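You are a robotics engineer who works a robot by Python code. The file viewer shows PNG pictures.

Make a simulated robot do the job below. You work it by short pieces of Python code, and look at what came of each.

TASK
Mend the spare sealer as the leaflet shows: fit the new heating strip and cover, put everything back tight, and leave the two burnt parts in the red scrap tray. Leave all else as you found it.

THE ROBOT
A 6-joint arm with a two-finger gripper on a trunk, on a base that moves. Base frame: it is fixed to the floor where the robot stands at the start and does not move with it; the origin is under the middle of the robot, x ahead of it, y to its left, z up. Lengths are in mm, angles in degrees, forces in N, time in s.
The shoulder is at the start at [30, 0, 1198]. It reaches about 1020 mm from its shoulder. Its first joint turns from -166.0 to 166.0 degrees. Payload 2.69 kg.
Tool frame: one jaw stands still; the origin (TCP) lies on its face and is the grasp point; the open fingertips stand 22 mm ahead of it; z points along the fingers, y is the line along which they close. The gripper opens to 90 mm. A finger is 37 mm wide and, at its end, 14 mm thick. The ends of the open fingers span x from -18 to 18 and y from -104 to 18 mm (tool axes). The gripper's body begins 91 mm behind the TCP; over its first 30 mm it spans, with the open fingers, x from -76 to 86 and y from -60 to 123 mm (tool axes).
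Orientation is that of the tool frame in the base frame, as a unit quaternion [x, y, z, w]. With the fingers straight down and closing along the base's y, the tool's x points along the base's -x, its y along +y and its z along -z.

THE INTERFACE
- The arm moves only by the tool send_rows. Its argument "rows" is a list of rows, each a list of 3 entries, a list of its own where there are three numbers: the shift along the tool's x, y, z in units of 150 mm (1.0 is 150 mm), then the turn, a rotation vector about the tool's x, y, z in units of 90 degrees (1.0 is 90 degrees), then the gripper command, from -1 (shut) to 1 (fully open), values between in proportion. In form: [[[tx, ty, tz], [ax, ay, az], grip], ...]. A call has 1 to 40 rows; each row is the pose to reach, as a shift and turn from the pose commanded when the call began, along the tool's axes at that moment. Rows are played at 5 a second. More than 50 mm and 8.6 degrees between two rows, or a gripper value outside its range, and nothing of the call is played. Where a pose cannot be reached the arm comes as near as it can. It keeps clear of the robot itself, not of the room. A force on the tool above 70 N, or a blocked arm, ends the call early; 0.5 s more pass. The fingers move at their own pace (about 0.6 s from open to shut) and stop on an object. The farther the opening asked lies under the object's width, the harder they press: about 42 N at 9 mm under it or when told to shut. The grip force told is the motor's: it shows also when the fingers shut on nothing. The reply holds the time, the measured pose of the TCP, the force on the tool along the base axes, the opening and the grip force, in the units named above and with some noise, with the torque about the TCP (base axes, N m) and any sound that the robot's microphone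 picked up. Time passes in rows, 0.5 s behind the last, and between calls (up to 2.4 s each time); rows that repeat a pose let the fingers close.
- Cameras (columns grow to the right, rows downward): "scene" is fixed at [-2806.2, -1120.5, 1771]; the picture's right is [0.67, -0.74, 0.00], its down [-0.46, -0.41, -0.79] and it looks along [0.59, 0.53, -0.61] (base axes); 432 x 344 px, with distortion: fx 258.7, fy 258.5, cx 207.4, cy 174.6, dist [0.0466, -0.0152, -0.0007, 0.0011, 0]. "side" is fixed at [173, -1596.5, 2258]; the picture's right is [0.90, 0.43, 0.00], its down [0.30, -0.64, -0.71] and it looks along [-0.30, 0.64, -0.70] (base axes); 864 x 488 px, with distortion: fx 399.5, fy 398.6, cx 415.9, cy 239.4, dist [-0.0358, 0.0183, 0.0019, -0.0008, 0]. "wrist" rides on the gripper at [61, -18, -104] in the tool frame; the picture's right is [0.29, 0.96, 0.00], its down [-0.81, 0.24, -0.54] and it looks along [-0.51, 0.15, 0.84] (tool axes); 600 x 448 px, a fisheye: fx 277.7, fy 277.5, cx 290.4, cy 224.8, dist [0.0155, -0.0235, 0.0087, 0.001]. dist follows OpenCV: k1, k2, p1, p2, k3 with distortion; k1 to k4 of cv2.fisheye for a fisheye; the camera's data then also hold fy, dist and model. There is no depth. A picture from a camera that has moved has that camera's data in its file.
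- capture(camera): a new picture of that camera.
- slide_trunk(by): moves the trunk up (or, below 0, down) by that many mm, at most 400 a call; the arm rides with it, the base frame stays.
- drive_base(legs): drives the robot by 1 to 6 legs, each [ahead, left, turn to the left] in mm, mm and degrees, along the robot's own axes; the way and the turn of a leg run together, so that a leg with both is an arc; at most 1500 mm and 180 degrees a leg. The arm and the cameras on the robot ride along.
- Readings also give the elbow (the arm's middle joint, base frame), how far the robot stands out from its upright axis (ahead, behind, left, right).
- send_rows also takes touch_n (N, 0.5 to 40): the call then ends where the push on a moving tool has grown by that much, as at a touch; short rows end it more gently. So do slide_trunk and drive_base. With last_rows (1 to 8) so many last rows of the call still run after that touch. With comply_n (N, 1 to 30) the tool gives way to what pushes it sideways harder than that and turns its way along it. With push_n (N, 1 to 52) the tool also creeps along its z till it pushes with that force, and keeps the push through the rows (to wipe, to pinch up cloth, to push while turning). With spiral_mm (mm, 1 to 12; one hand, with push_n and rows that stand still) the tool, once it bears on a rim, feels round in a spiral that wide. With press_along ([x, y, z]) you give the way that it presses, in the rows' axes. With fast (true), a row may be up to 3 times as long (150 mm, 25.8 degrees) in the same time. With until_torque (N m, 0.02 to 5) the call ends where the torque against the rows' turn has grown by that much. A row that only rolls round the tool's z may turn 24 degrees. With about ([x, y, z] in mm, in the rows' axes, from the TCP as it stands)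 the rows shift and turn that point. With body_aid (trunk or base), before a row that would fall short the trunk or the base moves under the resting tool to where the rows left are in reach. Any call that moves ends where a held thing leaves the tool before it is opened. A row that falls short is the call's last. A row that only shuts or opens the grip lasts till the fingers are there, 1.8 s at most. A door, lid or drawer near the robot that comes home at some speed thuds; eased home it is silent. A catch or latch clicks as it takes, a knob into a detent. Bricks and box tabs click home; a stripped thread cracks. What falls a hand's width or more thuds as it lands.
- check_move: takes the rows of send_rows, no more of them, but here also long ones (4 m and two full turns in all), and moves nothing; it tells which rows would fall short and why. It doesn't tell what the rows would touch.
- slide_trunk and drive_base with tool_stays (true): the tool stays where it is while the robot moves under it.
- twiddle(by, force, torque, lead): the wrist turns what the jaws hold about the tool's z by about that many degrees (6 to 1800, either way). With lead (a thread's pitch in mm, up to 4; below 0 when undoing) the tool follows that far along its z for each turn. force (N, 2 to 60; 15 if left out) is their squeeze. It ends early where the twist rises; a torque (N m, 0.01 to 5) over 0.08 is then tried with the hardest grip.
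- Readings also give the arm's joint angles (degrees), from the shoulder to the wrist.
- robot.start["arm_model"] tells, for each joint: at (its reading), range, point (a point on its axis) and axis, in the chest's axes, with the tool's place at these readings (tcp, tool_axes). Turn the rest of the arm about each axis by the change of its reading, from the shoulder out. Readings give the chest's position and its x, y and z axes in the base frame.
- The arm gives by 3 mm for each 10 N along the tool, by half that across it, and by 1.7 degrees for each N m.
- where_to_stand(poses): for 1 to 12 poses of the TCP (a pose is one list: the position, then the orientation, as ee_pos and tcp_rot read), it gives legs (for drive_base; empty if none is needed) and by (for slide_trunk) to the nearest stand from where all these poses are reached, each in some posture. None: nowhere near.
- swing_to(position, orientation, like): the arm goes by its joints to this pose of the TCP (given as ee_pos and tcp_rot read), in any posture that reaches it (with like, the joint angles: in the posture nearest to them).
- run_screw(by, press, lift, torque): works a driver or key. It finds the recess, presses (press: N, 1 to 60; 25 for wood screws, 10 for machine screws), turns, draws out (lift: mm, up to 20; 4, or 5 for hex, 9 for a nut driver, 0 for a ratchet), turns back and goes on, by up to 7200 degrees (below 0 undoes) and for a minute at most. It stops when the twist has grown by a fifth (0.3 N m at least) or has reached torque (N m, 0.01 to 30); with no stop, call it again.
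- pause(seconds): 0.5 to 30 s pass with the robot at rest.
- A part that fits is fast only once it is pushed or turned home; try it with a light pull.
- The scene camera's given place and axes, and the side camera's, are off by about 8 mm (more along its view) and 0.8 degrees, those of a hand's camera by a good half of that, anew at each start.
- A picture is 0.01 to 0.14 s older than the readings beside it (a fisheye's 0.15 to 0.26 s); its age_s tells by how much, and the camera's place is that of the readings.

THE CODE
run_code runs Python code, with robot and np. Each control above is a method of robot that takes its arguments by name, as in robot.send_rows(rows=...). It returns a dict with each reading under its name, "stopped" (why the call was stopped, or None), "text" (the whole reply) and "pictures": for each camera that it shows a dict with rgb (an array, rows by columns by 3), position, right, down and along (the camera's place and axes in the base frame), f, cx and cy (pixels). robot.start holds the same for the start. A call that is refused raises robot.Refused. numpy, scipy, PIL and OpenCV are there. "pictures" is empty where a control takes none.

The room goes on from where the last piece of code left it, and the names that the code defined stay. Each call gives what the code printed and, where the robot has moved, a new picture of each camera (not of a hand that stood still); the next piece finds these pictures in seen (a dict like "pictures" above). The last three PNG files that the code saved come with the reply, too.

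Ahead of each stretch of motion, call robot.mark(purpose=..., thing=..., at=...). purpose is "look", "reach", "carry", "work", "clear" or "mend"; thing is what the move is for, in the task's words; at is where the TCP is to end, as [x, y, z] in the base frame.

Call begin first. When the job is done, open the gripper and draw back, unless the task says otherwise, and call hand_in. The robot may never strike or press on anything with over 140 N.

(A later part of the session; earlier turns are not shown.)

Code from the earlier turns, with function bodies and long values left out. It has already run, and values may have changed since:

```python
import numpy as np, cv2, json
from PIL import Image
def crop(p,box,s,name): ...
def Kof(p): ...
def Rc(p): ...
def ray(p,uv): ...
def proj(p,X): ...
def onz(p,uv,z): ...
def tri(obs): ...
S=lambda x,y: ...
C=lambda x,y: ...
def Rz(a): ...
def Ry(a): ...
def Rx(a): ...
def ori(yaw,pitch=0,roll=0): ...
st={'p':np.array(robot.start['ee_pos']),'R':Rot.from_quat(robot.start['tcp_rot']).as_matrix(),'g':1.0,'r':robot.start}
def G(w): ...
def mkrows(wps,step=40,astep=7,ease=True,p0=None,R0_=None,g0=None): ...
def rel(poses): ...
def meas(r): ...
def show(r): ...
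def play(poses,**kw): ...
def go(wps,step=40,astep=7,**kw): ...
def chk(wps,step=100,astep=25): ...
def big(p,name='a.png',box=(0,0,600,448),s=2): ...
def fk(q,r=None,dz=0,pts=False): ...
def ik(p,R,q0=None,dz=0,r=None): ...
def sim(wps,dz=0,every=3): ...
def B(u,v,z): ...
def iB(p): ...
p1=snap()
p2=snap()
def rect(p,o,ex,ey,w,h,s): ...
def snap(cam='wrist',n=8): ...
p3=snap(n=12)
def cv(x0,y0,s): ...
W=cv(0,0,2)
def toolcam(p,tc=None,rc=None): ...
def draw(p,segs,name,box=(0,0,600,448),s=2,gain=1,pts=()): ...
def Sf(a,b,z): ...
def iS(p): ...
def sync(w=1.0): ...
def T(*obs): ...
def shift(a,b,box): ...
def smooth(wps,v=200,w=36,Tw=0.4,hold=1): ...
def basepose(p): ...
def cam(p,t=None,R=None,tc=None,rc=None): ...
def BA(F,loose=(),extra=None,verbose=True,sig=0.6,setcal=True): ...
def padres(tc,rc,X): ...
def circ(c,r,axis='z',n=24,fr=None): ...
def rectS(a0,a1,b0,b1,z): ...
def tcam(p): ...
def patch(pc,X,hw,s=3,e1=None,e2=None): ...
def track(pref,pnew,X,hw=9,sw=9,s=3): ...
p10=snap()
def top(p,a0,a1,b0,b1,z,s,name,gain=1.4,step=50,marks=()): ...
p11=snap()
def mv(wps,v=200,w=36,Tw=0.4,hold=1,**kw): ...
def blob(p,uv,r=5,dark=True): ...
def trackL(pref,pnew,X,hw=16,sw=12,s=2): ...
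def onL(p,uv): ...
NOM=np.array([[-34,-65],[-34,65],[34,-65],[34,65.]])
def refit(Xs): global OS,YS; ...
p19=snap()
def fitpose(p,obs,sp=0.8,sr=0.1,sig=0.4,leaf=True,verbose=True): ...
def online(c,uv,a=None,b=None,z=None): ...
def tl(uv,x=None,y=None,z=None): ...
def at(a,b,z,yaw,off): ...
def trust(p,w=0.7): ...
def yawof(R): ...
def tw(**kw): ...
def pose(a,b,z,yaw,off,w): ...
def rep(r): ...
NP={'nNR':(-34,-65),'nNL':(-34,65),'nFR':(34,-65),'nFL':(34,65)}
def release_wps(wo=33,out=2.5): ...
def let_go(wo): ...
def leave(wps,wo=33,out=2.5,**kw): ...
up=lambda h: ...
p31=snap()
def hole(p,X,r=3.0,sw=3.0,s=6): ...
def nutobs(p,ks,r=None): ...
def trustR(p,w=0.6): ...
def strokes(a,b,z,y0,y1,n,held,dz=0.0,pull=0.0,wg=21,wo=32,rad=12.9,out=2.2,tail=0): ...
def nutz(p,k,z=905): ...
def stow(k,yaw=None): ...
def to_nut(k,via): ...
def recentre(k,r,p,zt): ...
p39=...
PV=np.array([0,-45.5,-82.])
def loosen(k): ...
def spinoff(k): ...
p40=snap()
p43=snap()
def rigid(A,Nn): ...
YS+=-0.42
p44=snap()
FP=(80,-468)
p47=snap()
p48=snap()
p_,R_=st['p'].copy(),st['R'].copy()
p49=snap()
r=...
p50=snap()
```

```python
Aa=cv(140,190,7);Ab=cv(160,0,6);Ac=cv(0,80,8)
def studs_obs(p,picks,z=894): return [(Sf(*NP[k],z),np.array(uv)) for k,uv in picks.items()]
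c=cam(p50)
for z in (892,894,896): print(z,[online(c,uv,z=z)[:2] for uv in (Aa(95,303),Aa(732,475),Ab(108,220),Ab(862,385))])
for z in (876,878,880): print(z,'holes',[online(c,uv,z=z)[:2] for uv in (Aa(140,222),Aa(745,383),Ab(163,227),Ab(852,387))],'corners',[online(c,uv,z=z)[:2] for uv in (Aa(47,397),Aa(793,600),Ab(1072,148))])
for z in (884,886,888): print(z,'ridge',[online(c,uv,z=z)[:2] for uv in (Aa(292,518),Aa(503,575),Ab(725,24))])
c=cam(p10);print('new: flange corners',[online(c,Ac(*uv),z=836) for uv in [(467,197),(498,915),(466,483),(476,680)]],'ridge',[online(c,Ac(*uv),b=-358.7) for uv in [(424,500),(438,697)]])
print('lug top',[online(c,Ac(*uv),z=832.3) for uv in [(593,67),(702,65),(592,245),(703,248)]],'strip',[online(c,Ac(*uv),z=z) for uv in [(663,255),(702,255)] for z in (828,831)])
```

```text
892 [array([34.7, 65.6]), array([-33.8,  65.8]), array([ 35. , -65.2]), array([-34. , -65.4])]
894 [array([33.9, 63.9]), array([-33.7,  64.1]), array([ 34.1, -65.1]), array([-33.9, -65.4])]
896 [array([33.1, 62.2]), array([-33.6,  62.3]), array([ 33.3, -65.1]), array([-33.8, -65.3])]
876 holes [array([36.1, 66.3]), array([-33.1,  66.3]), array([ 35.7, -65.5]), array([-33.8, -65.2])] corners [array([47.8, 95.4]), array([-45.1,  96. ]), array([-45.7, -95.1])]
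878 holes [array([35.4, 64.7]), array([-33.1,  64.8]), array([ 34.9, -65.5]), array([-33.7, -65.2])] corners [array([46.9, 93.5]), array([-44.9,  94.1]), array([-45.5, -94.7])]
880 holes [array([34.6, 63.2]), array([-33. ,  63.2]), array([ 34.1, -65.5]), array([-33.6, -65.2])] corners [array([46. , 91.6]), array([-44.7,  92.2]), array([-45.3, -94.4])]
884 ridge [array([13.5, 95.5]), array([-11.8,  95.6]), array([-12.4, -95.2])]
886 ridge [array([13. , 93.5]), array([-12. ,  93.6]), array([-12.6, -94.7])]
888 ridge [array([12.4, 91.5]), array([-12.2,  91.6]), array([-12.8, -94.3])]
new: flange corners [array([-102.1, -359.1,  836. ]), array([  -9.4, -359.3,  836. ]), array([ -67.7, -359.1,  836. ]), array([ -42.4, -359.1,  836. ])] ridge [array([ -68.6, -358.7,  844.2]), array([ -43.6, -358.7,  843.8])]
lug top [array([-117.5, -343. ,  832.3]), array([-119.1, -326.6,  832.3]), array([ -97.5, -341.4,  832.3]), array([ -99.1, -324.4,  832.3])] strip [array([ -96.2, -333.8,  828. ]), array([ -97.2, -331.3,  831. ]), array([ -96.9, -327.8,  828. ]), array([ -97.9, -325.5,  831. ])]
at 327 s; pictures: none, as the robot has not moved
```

```python
def tipz(w):
    th=np.degrees(np.arcsin((40-w)/96.)); c=PV+Rx(-th)@np.array([0,-4.5,89.3]); return c
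def contact(X,R,zc,gap=0): return np.array(X)-R[:,2]*zc+R[:,1]*gap
RC=ori(YS+90,0,8.5); t=contact(Sf(-12.6,0,885.8),RC,13.7)
for w_ in (24,29): print(w_,tipz(w_),iS(t+RC@tipz(w_)),iS(t+RC@[0,2,22]))
trust(p50,0.8);trustR(p50)
r=mv([(contact(Sf(-12.6,0,903),RC,13.7,2),RC,G(30)),(contact(Sf(-12.6,0,894),RC,13.7,1.8),None,None,30)],v=70,hold=0)
r=mv([(contact(Sf(-12.6,0,883),RC,13.7,1.8),None,None)],v=8,touch_n=2.5,hold=1,Tw=0.2)
p51=snap(); fitpose(p51,[]); t,R=p51['fit']; print('tip',iS(t+R@[0,2,22]),'ball',iS(t+R@tipz(30)),'face',iS(t+R@[0,0,13.7]))
draw(cam(p51),[rectS(-12.6,12.6,-95,95,885.8)]+[circ((a,b,894),3) for a,b in NOM],'a.png',(100,0,450,330),3,1.7)
```

```text
24 [  0.   -35.05   6.8 ] [ 23.09   0.   887.44] [-15.8   -0.   877.89]
29 [  0.   -39.74   7.23] [ 27.66   0.   886.33] [-15.8   -0.   877.89]
t 329.0 pos [533.5, 31.7, 908.9] F [-0.9, -0.3, 1.2] T [-0.02, 0.04, 0.0] w 30.5 ff 0.1 J [-2.0, 45.6, 0.0, 105.3, 5.7, 37.1, -71.3] stop None
    joints allow a turn about the tool's z of: [240.0, -100.0]
    S [-14.    0.1 908.9] err [-1.6  0.1  1.1] rot err [ 0.04  0.34 -0.11] F(S) [-0.7 -0.6  1.2]
t 331.1 pos [534.2, 32.0, 899.6] F [0.0, 0.1, 0.2] T [-0.02, -0.04, 0.01] w 30.5 ff 0.0 J [-2.0, 46.4, 0.0, 105.2, 5.7, 36.2, -71.3] stop stopped in row 8: the force on the tool changed by as much as was asked; the commanded pose now lies on the row's line, as far along as the tool got
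    joints allow a turn about the tool's z of: [240.0, -100.0] | stopped in row 8: the force on the tool changed by as much as was asked; the commanded pose now lies on the row's line, as far along as the tool got
    S [-13.5   0.7 899.6] err [-1.1  0.7  2.8] rot err [ 0.07  0.18 -0.11] F(S) [-0.   0.1  0.2]
Traceback (most recent call last):
  File "code77", line 10, in <module>
    p51=snap(); fitpose(p51,[]); t,R=p51['fit']; print('tip',iS(t+R@[0,2,22]),'ball',iS(t+R@tipz(30)),'face',iS(t+R@[0,0,13.7]))
                                     ~~~^^^^^^^
KeyError: 'fit'
at 331 s; pictures: scene, wrist, side
```

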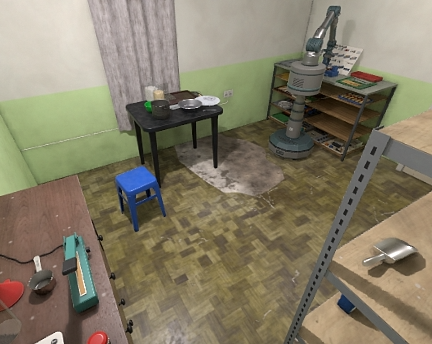

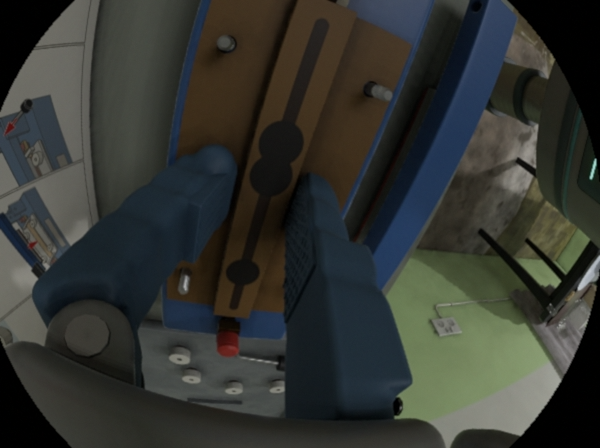

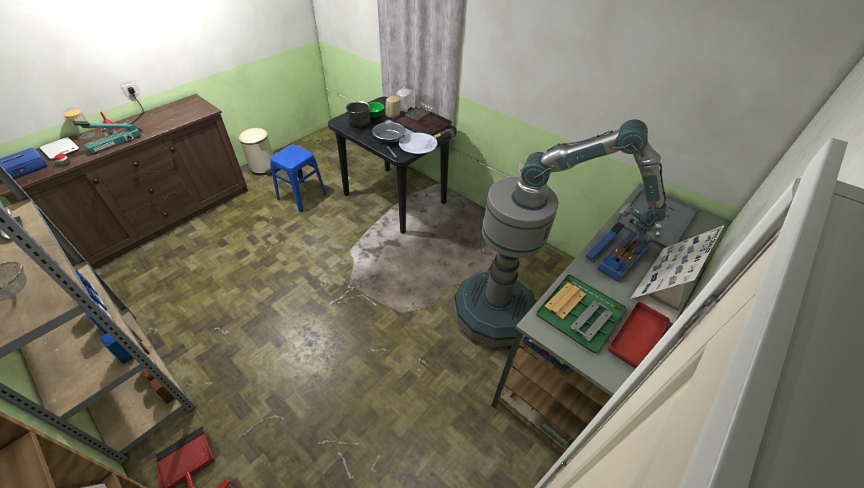

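```python
_fit=fitpose
def fitpose(p,obs,**kw):
    f=_fit(p,obs,**kw)
    if f is None: p['fit']=basepose(p)
    return p['fit']
draw(cam(p51),[circ((a,b,893.5),3) for a,b in NOM]+[rectS(-12.6,12.6,-95,95,885.8)],'a.png',(160,0,420,330),4,1.7)
t,R=basepose(p51); print(iS(t),'tip',iS(t+R@[0,2,22]),'ball',iS(t+R@tipz(30)),'face',iS(t+R@[0,0,13.7]))
```

```text
[-13.04   0.89 899.95] tip [-18.32   0.9  878.5 ] ball [ 26.08   0.85 886.65] face [-15.1    0.89 886.4 ]
at 331 s; pictures: a.png
```

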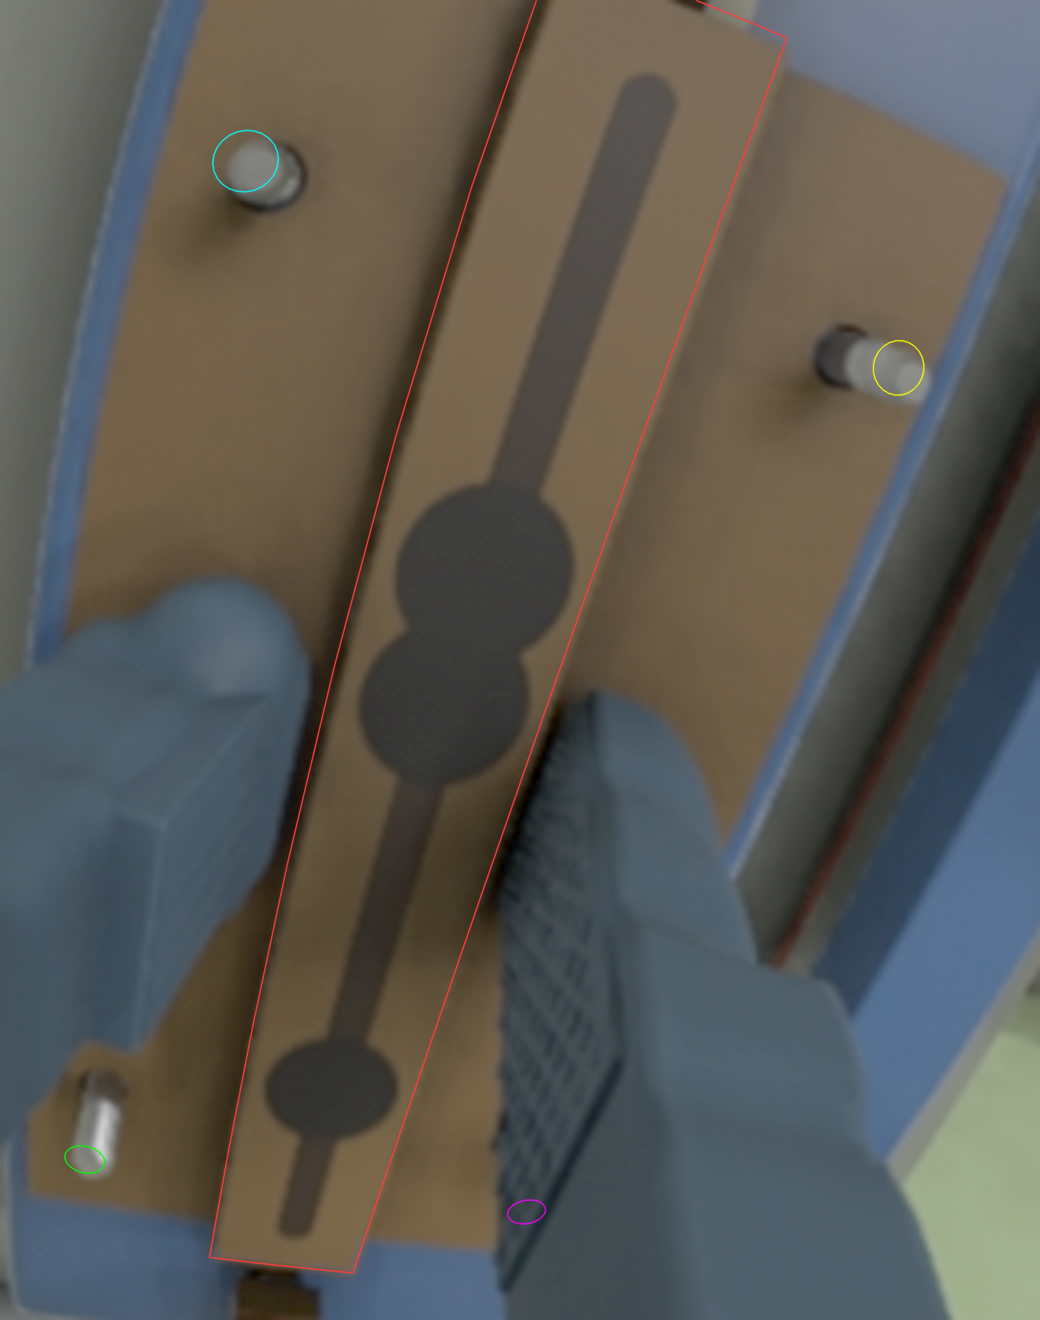

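```python
p_,R_=st['p'].copy(),st['R'].copy()
q_=p_-R_[:,1]*1.6*np.array([1,1,0])
r=mv([(q_-[0,0,0.3],None,G(27),5),(q_-[0,0,1.2],None,G(19),3)],hold=3,Tw=0.2)
p52=snap()
robot.mark(purpose='carry',thing='burnt cover',at=Sf(235,-390,850).tolist())
if 23<r['grip_width']<27:
    r=mv([(up(26),None,None)],v=18,hold=3,touch_n=10); print((np.array(r['wrist_torque'])@Rz(YS)).round(2))
p53=snap()
Image.fromarray(np.hstack([p52['rgb'][:360,100:460],p53['rgb'][:360,100:460]])).resize((1440,720),Image.BICUBIC).point(lambda v:255*(v/255)**(1/1.6)).save('a.png')
```

```text
t 333.6 pos [534.9, 31.6, 899.8] F [1.2, -0.5, 3.6] T [0.03, 0.07, 0.0] w 23.7 ff 19.1 J [-2.0, 46.8, 0.0, 104.6, 5.6, 36.8, -71.1] stop None
    mean force: [1.07, -0.63, 3.19] | joints allow a turn about the tool's z of: [240.0, -100.0]
    S [-12.7   0.6 899.8] err [-1.9  0.6  1.4] rot err [-0.28  0.28 -0.08] F(S) [ 1.3 -0.   3.6]
t 336.4 pos [536.4, 31.0, 924.4] F [0.1, -0.2, 0.8] T [0.0, -0.01, 0.04] w 23.3 ff 18.8 J [-2.0, 43.9, 0.0, 105.1, 5.2, 38.9, -70.7] stop None
    mean force: [-0.11, 0.3, -0.1] | joints allow a turn about the tool's z of: [240.0, -100.0]
    S [-11.    0.6 924.4] err [-0.3  0.6  0. ] rot err [-0.28  0.28 -0.08] F(S) [ 0.2 -0.1  0.8]
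[ 0.   -0.01  0.04]
at 336 s; pictures: scene, wrist, side, a.png
```

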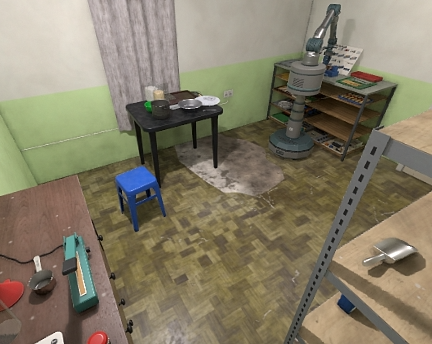

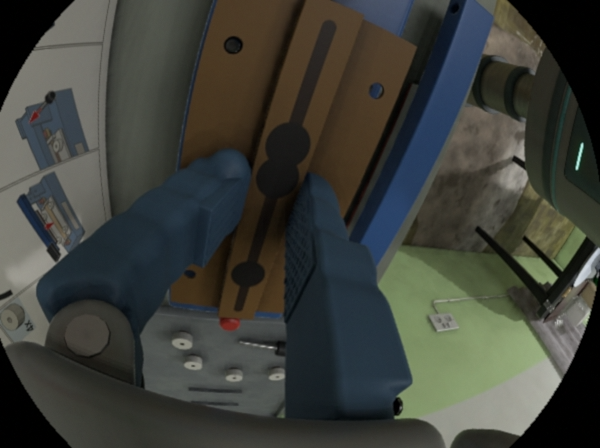

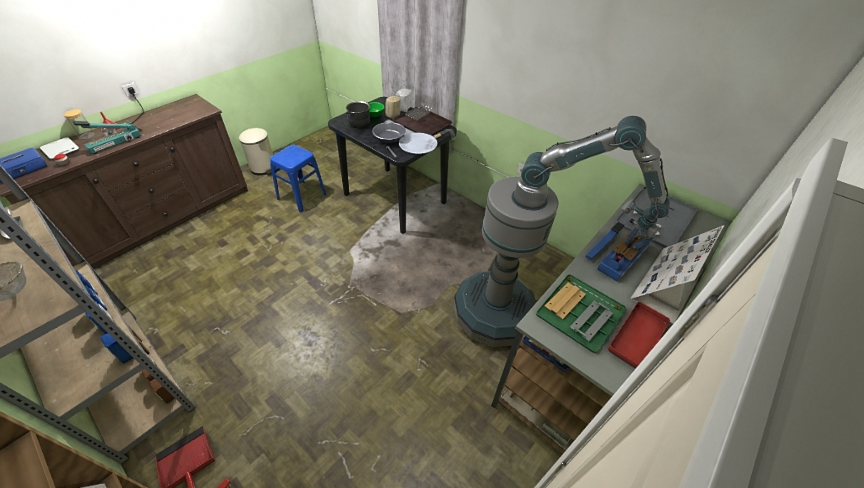

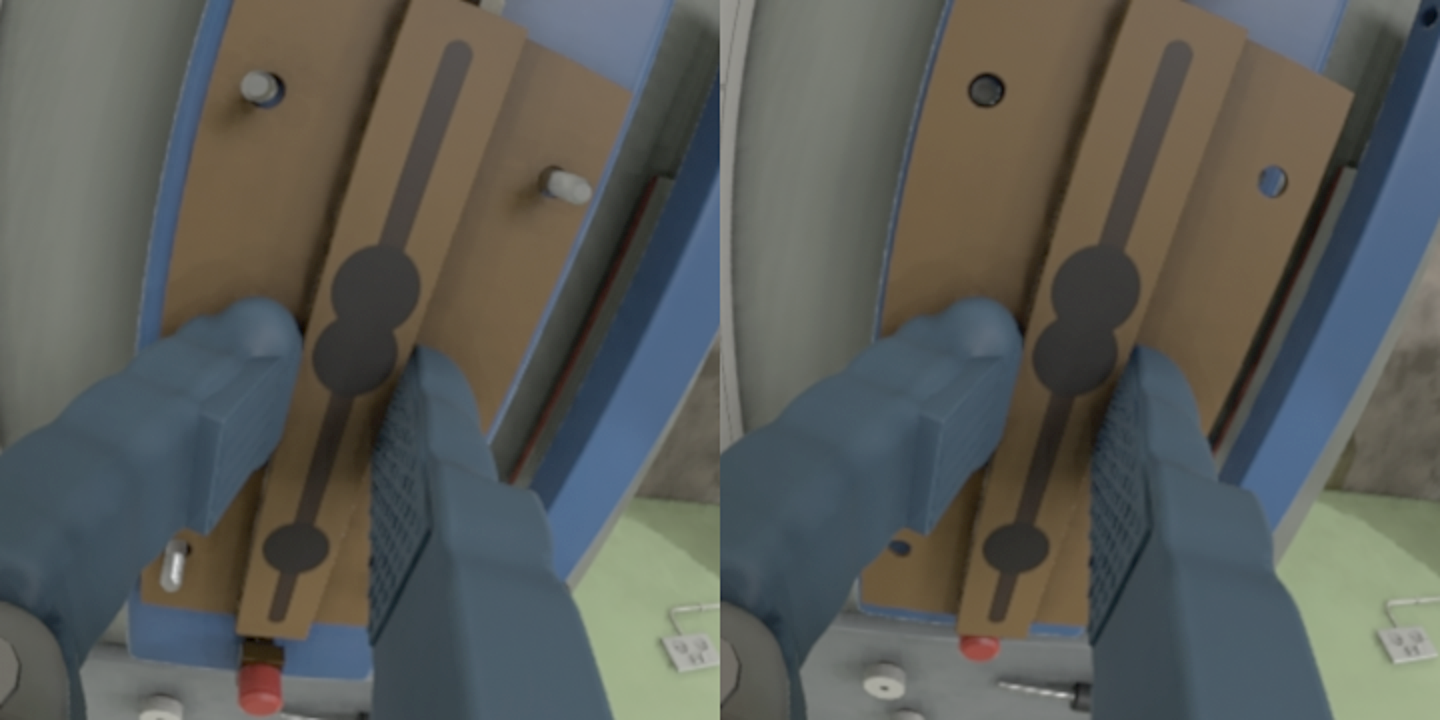

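```python
W15=cv(0,0,1.5)
print('rim near-right');T((cam(p1),W(292,402)),(cam(p49),W15(100,360)),(cam(p47),W(97,520)),(cam(p31),cv(380,220,5)(805,530)))
print('rim near-left');T((cam(p2),W(340,247)),(cam(p49),W15(610,455)),(cam(p47),W(838,655)))
print('rim far-right');T((cam(p1),W(302,513)),(cam(p31),cv(380,220,5)(1072,305)),(cam(p2),W(55,345)))
c=cam(p49);print('far floor edge',[online(c,W15(*uv),z=825) for uv in [(240,488),(420,517)]],'far rim',[online(c,W15(*uv),z=858) for uv in [(222,525),(425,558)]])
c=cam(p1);print('wall foot',[online(c,W(*uv),z=822) for uv in [(225,480),(290,497)]],[online(cam(p3),W(*uv),z=822) for uv in [(760,550),(975,588)]])
for tl_ in (8.5,4):
    R=ori(YS+90,0,tl_);t=contact(Sf(231,-385,836),R,13.7);print(ik(t,R))
Image.fromarray(np.abs(p52['rgb'].astype(int)-p53['rgb']).clip(0,63).astype(np.uint8)[:360,100:460]*4).resize((720,720)).save('a.png')
```

```text
rim near-right
[ 194.8 -531.2  854. ] [0.3 1. ] [-1.2 -1.4] [ 0.9 -1.4] [0.4 0. ]
rim near-left
[ 178.  -239.9  846.7] [-2.7  4.3] [ 2.1 -2.9] [ 1.1 -3.7]
rim far-right
[ 321.7 -523.4  858. ] [-0.1  0.1] [1.1 0.1] [ 0.5 -1.2]
far floor edge [array([ 316.2, -455.4,  825. ]), array([ 299.8, -320.7,  825. ])] far rim [array([ 320.1, -459.4,  858. ]), array([ 301.6, -316. ,  858. ])]
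wall foot [array([ 363.9, -630.1,  822. ]), array([ 354.2, -552.2,  822. ])] [array([302. , 347.8, 822. ]), array([275.1, 661. , 822. ])]
(array([  34.8,   80.8,    0. ,   36.8,   -1.9,   70.6, -102.5]), 0.0)
(array([  35.2,   75.8,    0. ,   47.5,   -0.9,   60.6, -103.2]), 0.0)
at 336 s; pictures: a.png
```

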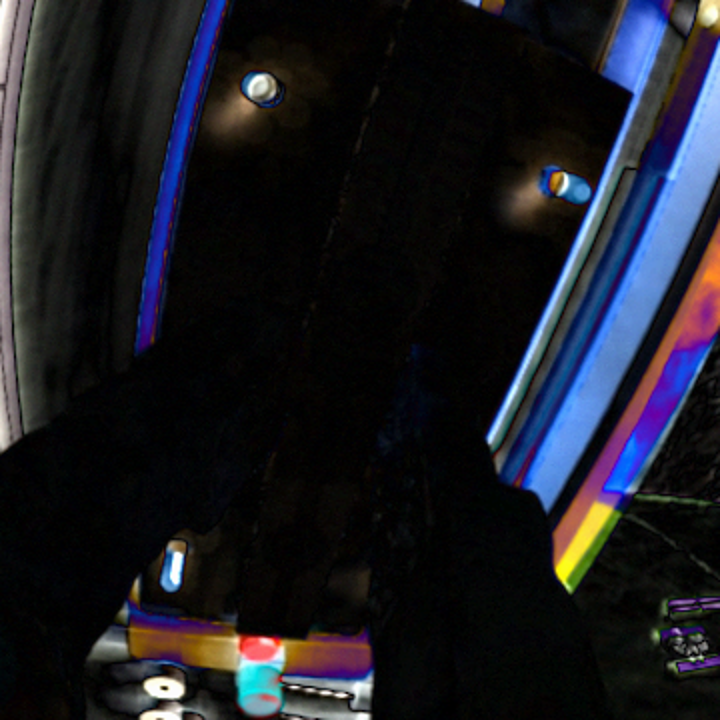

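```python
RR=ori(YS+93.7,0,5.5)
tr=lambda z:contact(Sf(251-12.3,-385,z),RR,13.7)
r=mv([(Sf(-11,0,975),None,None,120),(Sf(70,-330,975),None,None),(tr(930),RR,None),(tr(858),None,None,100)],v=200,Tw=0.5,hold=1)
p54=snap(); draw(cam(p54),[],'a.png',s=2,gain=1.4)
```

```text
t 341.8 pos [626.4, -418.7, 871.7] F [0.4, 0.2, -0.3] T [0.0, 0.02, 0.04] w 23.3 ff 18.2 J [34.5, 75.1, 0.0, 44.8, -1.9, 65.5, -105.5] stop None
    joints allow a turn about the tool's z of: [270.0, -60.0]
    S [ 237.9 -384.6  871.7] err [-2.1  0.3  0.1] rot err [-0.14  0.38 -0.3 ] F(S) [ 0.3  0.3 -0.3]
at 342 s; pictures: scene, wrist, side, a.png
```

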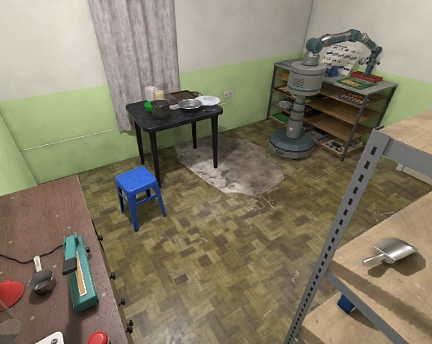

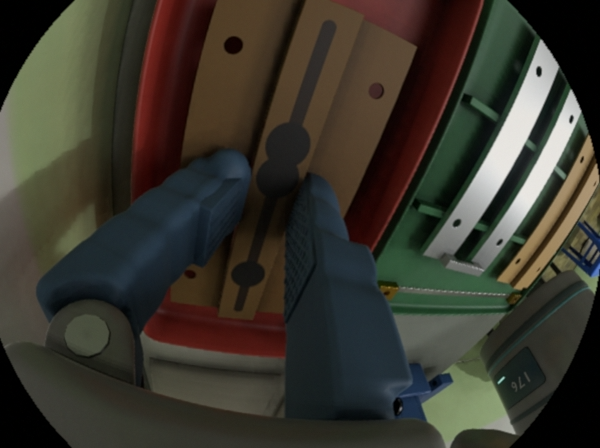

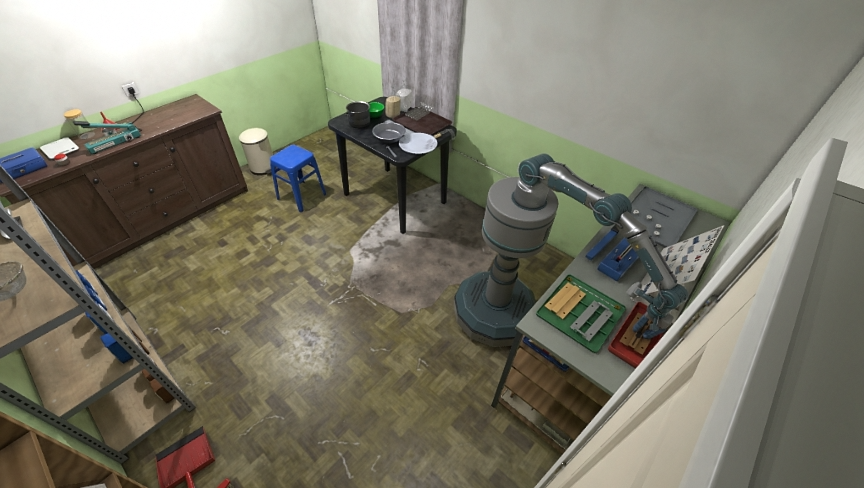

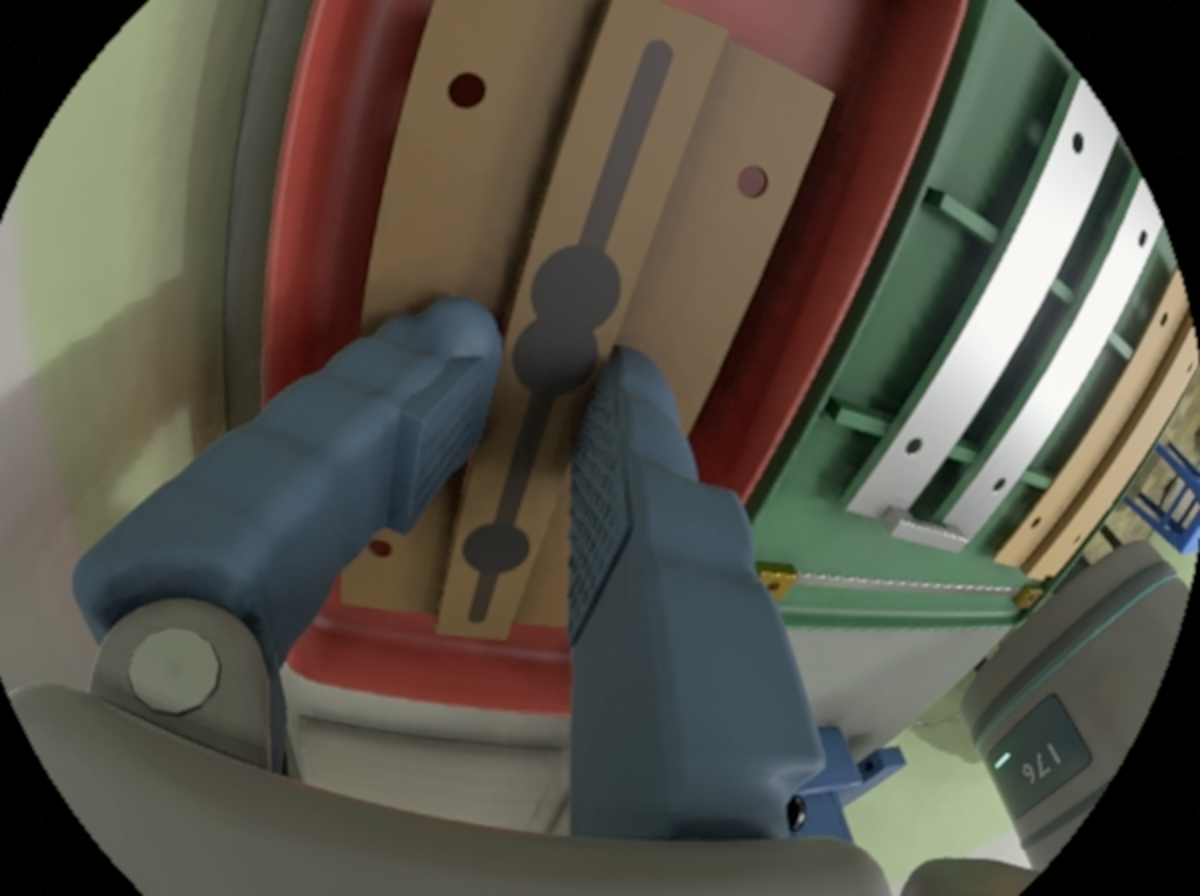

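```python
r=mv([(tr(829),None,None)],v=16,touch_n=2.5,hold=1,Tw=0.2)
robot.mark(purpose='clear',thing='burnt cover',at=up(60).tolist())
p_,R_=st['p'].copy(),st['R'].copy()
play([(p_+[0,0,0.8],R_,G(30))])
r=mv([(p_+R_[:,1]*2+[0,0,3],None,None,12),(p_+R_[:,1]*2+[0,0,70],None,None,130)],hold=1,Tw=0.3)
p55=snap(); draw(cam(p55),[],'a.png',s=1.5,gain=1.4)
RK=ori(YS+90,0,3)
robot.mark(purpose='reach',thing='red cap',at=Sf(-8,115,905).tolist())
r=mv([(Sf(140,-370,975),ori(YS+91,0,4),G(26)),(Sf(0,-150,985),RK,None),(contact(Sf(-8,115,955),RK,4,3),None,None),(contact(Sf(-8,115,922),RK,4,3),None,None,70)],v=230,hold=2)
p56=snap(); fitpose(p56,[]); draw(cam(p56),[circ((0,115,902),8)],'b.png',s=2,gain=1.4)
```

```text
t 344.3 pos [626.4, -418.6, 849.5] F [0.6, 0.1, -0.3] T [0.0, 0.0, -0.03] w 23.3 ff 18.3 J [34.5, 77.6, 0.0, 43.0, -1.9, 64.8, -105.5] stop stopped in row 10: the force on the tool changed by as much as was asked; the commanded pose now lies on the row's line, as far along as the tool got
    joints allow a turn about the tool's z of: [270.0, -60.0] | stopped in row 10: the force on the tool changed by as much as was asked; the commanded pose now lies on the row's line, as far along as the tool got
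    S [ 237.9 -384.5  849.5] err [-2.1  0.4  6.9] rot err [-0.14  0.38 -0.3 ] F(S) [ 0.5  0.3 -0.3]
t 345.1 pos [626.8, -420.6, 849.5] F [-1.0, 0.3, -0.1] T [-0.01, -0.02, -0.05] w 29.4 ff 0.1 J [34.5, 77.7, 0.0, 42.6, -1.9, 65.1, -105.5] stop None
    joints allow a turn about the tool's z of: [270.0, -60.0]
t 346.7 pos [623.6, -418.1, 918.7] F [0.7, 0.7, -0.3] T [-0.04, -0.01, -0.02] w 29.4 ff 0.1 J [34.6, 70.2, 0.0, 47.4, -1.9, 67.8, -105.7] stop None
    joints allow a turn about the tool's z of: [270.0, -60.0]
    S [ 235.1 -385.1  918.7] err [-2.9 -0.  -1. ] rot err [-0.14  0.38 -0.3 ] F(S) [ 0.4  0.9 -0.3]
t 351.8 pos [579.4, 139.0, 926.3] F [-0.2, 0.2, -0.2] T [0.0, -0.03, 0.01] w 26.3 ff 0.0 J [-13.4, 46.7, 0.0, 97.5, 3.2, 38.4, -57.5] stop None
    mean force: [0.12, -0.09, -0.02] | joints allow a turn about the tool's z of: [230.0, -110.0]
    S [-10.7 116.8 926.3] err [0.  1.8 0.1] rot err [-0.07  0.37 -0.04] F(S) [-0.3  0.1 -0.2]
fit tcp [-10.  116.1 926.8] d [ 0.7 -0.4  0.3] [-0.01 -0.02 -0.02] res [] leaf 2 0.06
at 352 s; pictures: scene, wrist, side, a.png, b.png
```

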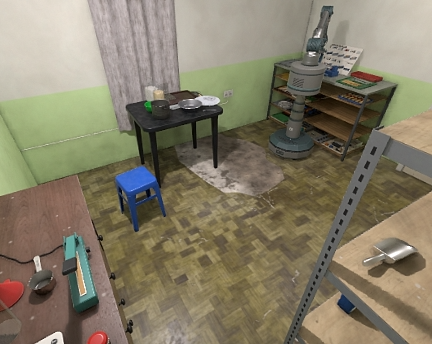

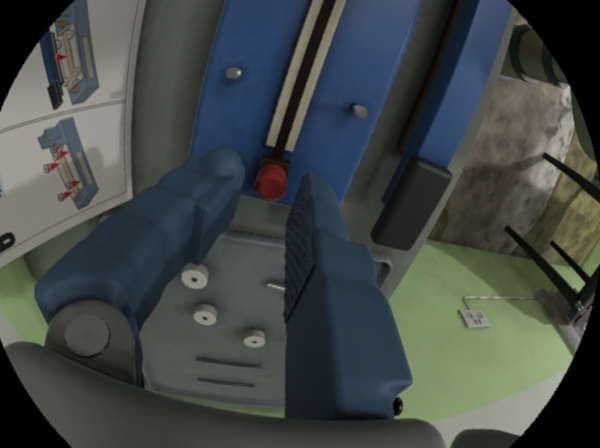

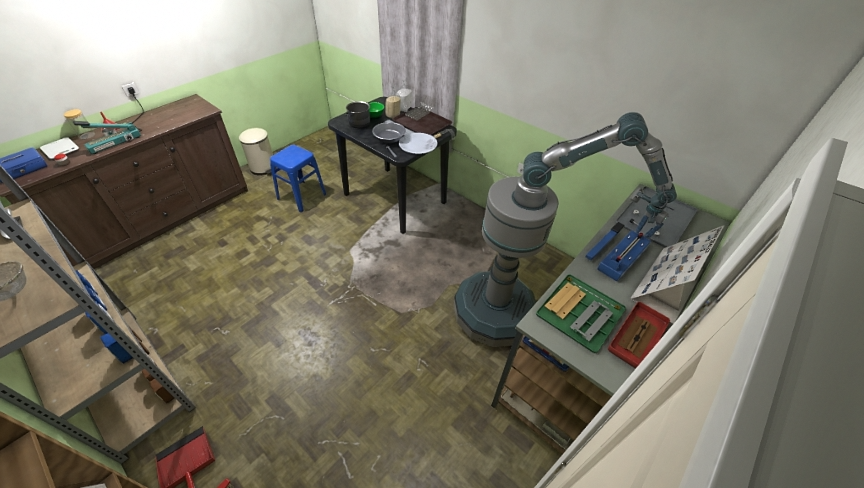

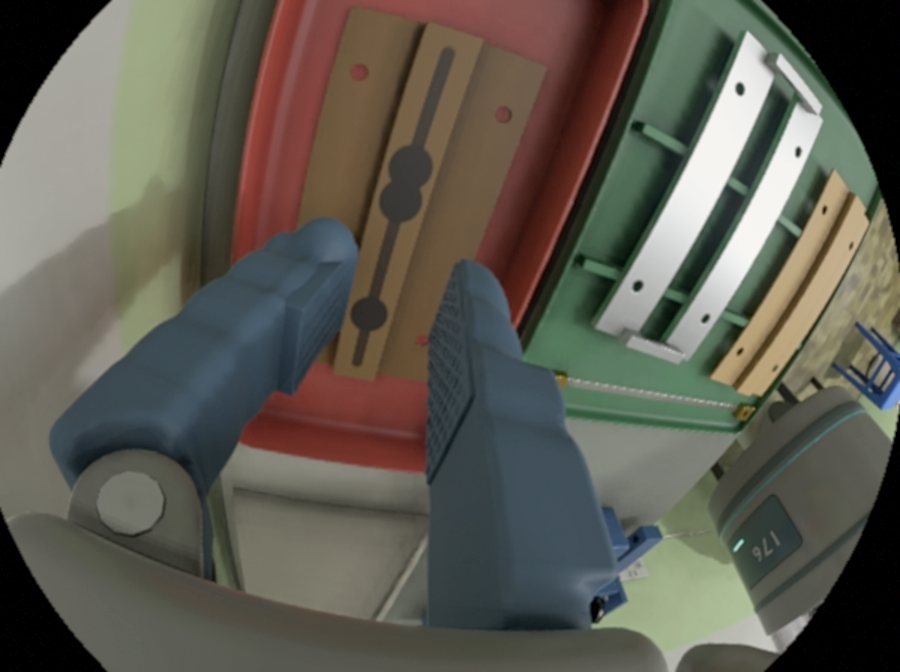

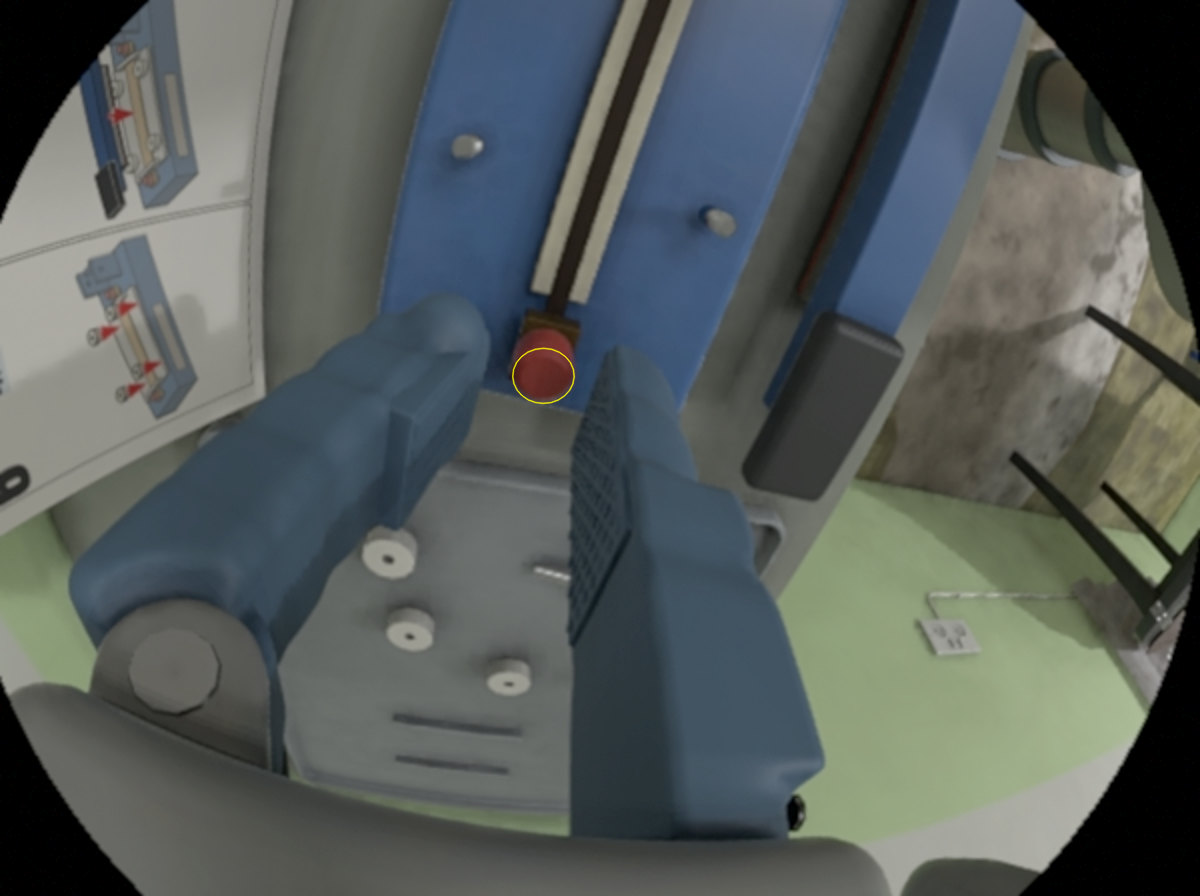

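```python
draw(cam(p56),[],'a.png',(240,120,320,220),10,2.0)
A44=cv(200,40,5);c44=cam(p44)
print('cap top');T((cam(p56),W(543,374)),(c44,A44(738,700)),(cam(p43),cv(230,40,6)(648,748)),(cam(p19),cv(240,50,6)(664,256)))
print('capR top');T((cam(p39),cv(130,80,6)(175,232)),(cam(p40),W(737,233)),(cam(p19),cv(200,260,8)(458,578)),(cam(p31),W(546,577)))
print('lug corner');T((c44,A44(838,590)),(cam(p43),cv(230,40,6)(755,640)),(cam(p19),cv(240,50,6)(590,135)))
print([online(c44,A44(*uv),z=884) for uv in [(838,590),(645,520),(590,680),(632,507)]])
```

```text
cap top
[  0.3 114.4 903. ] [-0.3  0.7] [-0.3 -0.1] [-0.6 -0.6] [ 0.1 -0.1]
capR top
[   1.2 -115.4  903.1] [0.8 0.5] [-0.9  0.3] [ 0.  -0.2] [1.3 0.9]
lug corner
[ -8.3 123.5 890.6] [ 0.3 -0.1] [-0.1 -0.3] [0.3 0.1]
[array([ -6.7, 125.8, 884. ]), array([ -6.9, 106.3, 884. ]), array([  9.4, 106.9, 884. ]), array([ -7.7, 104.7, 884. ])]
at 352 s; pictures: a.png
```

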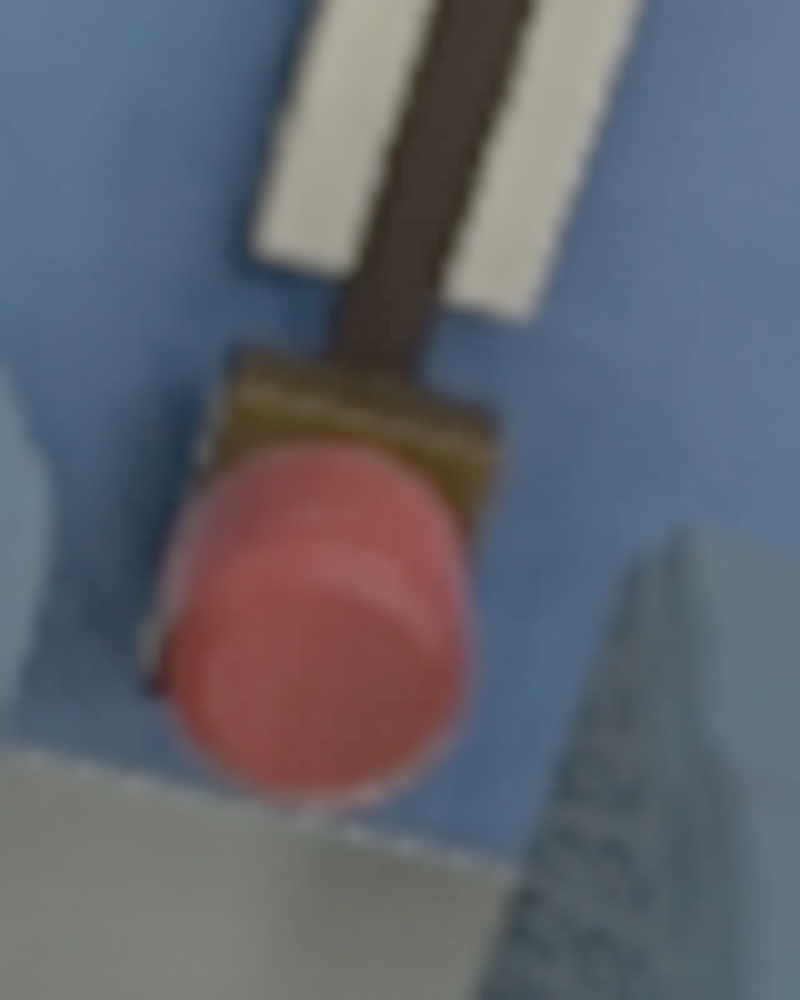

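```python
c=cam(p56);Aa=cv(240,120,10)
print([online(c,Aa(*uv),b=104.6) for uv in [(238,388),(500,448),(245,350),(495,410)]],'bar',[online(c,Aa(*uv),z=880) for uv in [(250,262),(535,325)]],'strip',[online(c,Aa(*uv),z=882) for uv in [(340,320),(432,325)]])
def box(a0,a1,b0,b1,z0,z1): return [rectS(a0,a1,b0,b1,z1),rectS(a0,a1,b0,b1,z0)]
sg=box(-7.7,8.3,104.6,124.6,881,889)+[circ((0.3,114.6,889),8),circ((0.3,114.6,901),8),circ((0.3,114.6,903),6)]
draw(c,sg,'a.png',(240,120,320,220),8,2.0);draw(c44,sg,'b.png',(300,120,380,220),8,2.0);draw(cam(p11),sg,'c.png',(0,270,70,350),10,2.0)
```

```text
[array([  7.3, 104.6, 890.1]), array([ -7.5, 104.6, 888.9]), array([  7.1, 104.6, 883.7]), array([ -7.6, 104.6, 882.9])] bar [array([  8. , 100.7, 880. ]), array([ -8.7,  99.9, 880. ])] strip [array([  2.3, 102. , 882. ]), array([ -2.8, 100.9, 882. ])]
at 352 s; pictures: a.png, b.png, c.png
```

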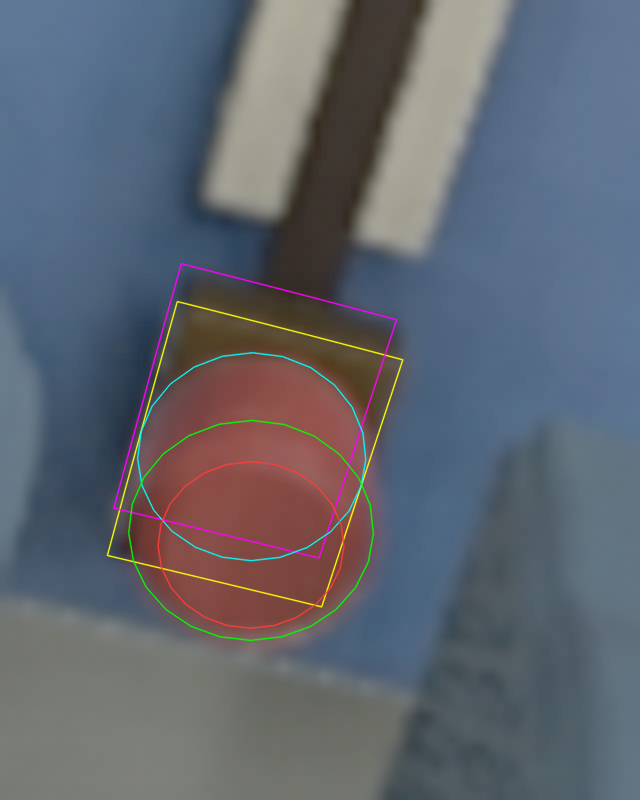

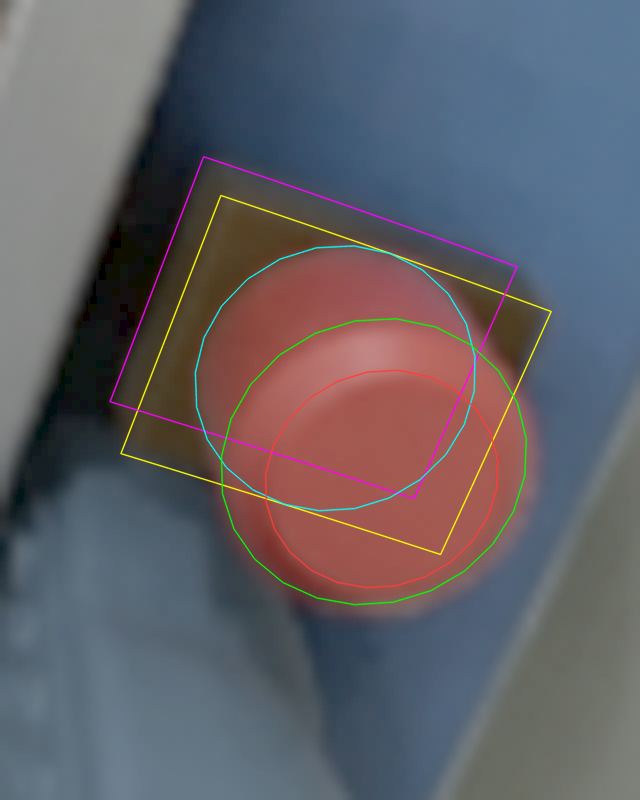

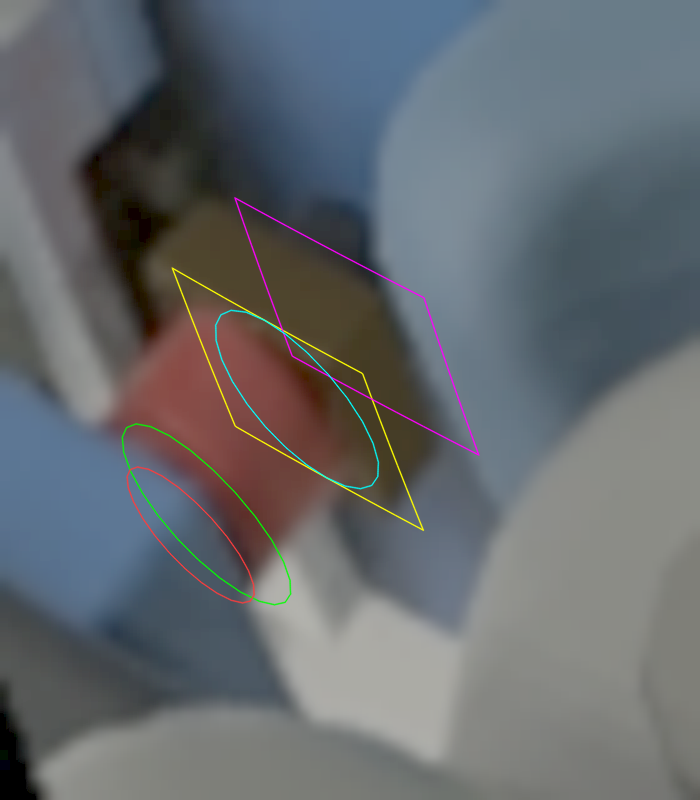

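```python
trust(p56,0.8);trustR(p56)
RK=ori(YS+90,0,6)
cp=lambda b,gap,dz=0,a=-8.0:contact(Sf(a,b,901+dz),RK,6.0,gap)
r=mv([(cp(114.7,2.5,10),RK,G(24)),(cp(114.7,2.2),None,None,30),(cp(114.7,0),None,G(19),8),(None,None,G(8))],v=50,hold=3,Tw=0.3)
p57=snap(); draw(cam(p57),[],'a.png',(190,120,350,280),5,2.0)
robot.mark(purpose='work',thing='red cap',at=cp(114.7,0,20).tolist())
if 14<r['grip_width']<18:
    r=mv([(up(20),None,None)],v=12,hold=2,touch_n=14,Tw=0.2)
    p58=snap(); draw(cam(p58),[],'b.png',(190,120,350,280),5,2.0)
```

```text
t 353.9 pos [581.0, 136.8, 907.4] F [1.4, 1.8, 0.1] T [0.05, -0.05, 0.04] w 14.3 ff 24.7 J [-12.4, 49.7, 0.0, 95.0, 5.4, 39.9, -60.4] stop None
    mean force: [1.52, 2.32, 0.75] | joints allow a turn about the tool's z of: [230.0, -110.0]
    S [ -8.4 115.3 907.4] err [-1.1  0.6  0.4] rot err [ 0.22 -0.18  0.08] F(S) [0.6 2.2 0.1]
t 356.5 pos [580.8, 135.7, 928.9] F [-0.2, -0.1, 0.5] T [0.0, 0.03, 0.03] w 14.3 ff 25.3 J [-12.4, 47.6, 0.0, 95.3, 5.2, 41.9, -60.0] stop None
    mean force: [0.02, 0.05, 0.01] | joints allow a turn about the tool's z of: [230.0, -110.0] | heard: pop
    S [ -8.2 114.2 928.9] err [-0.9 -0.5  1.9] rot err [ 0.18 -0.03  0.01] F(S) [-0.1 -0.2  0.5]
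at 357 s; pictures: scene, wrist, side, a.png, b.png
```

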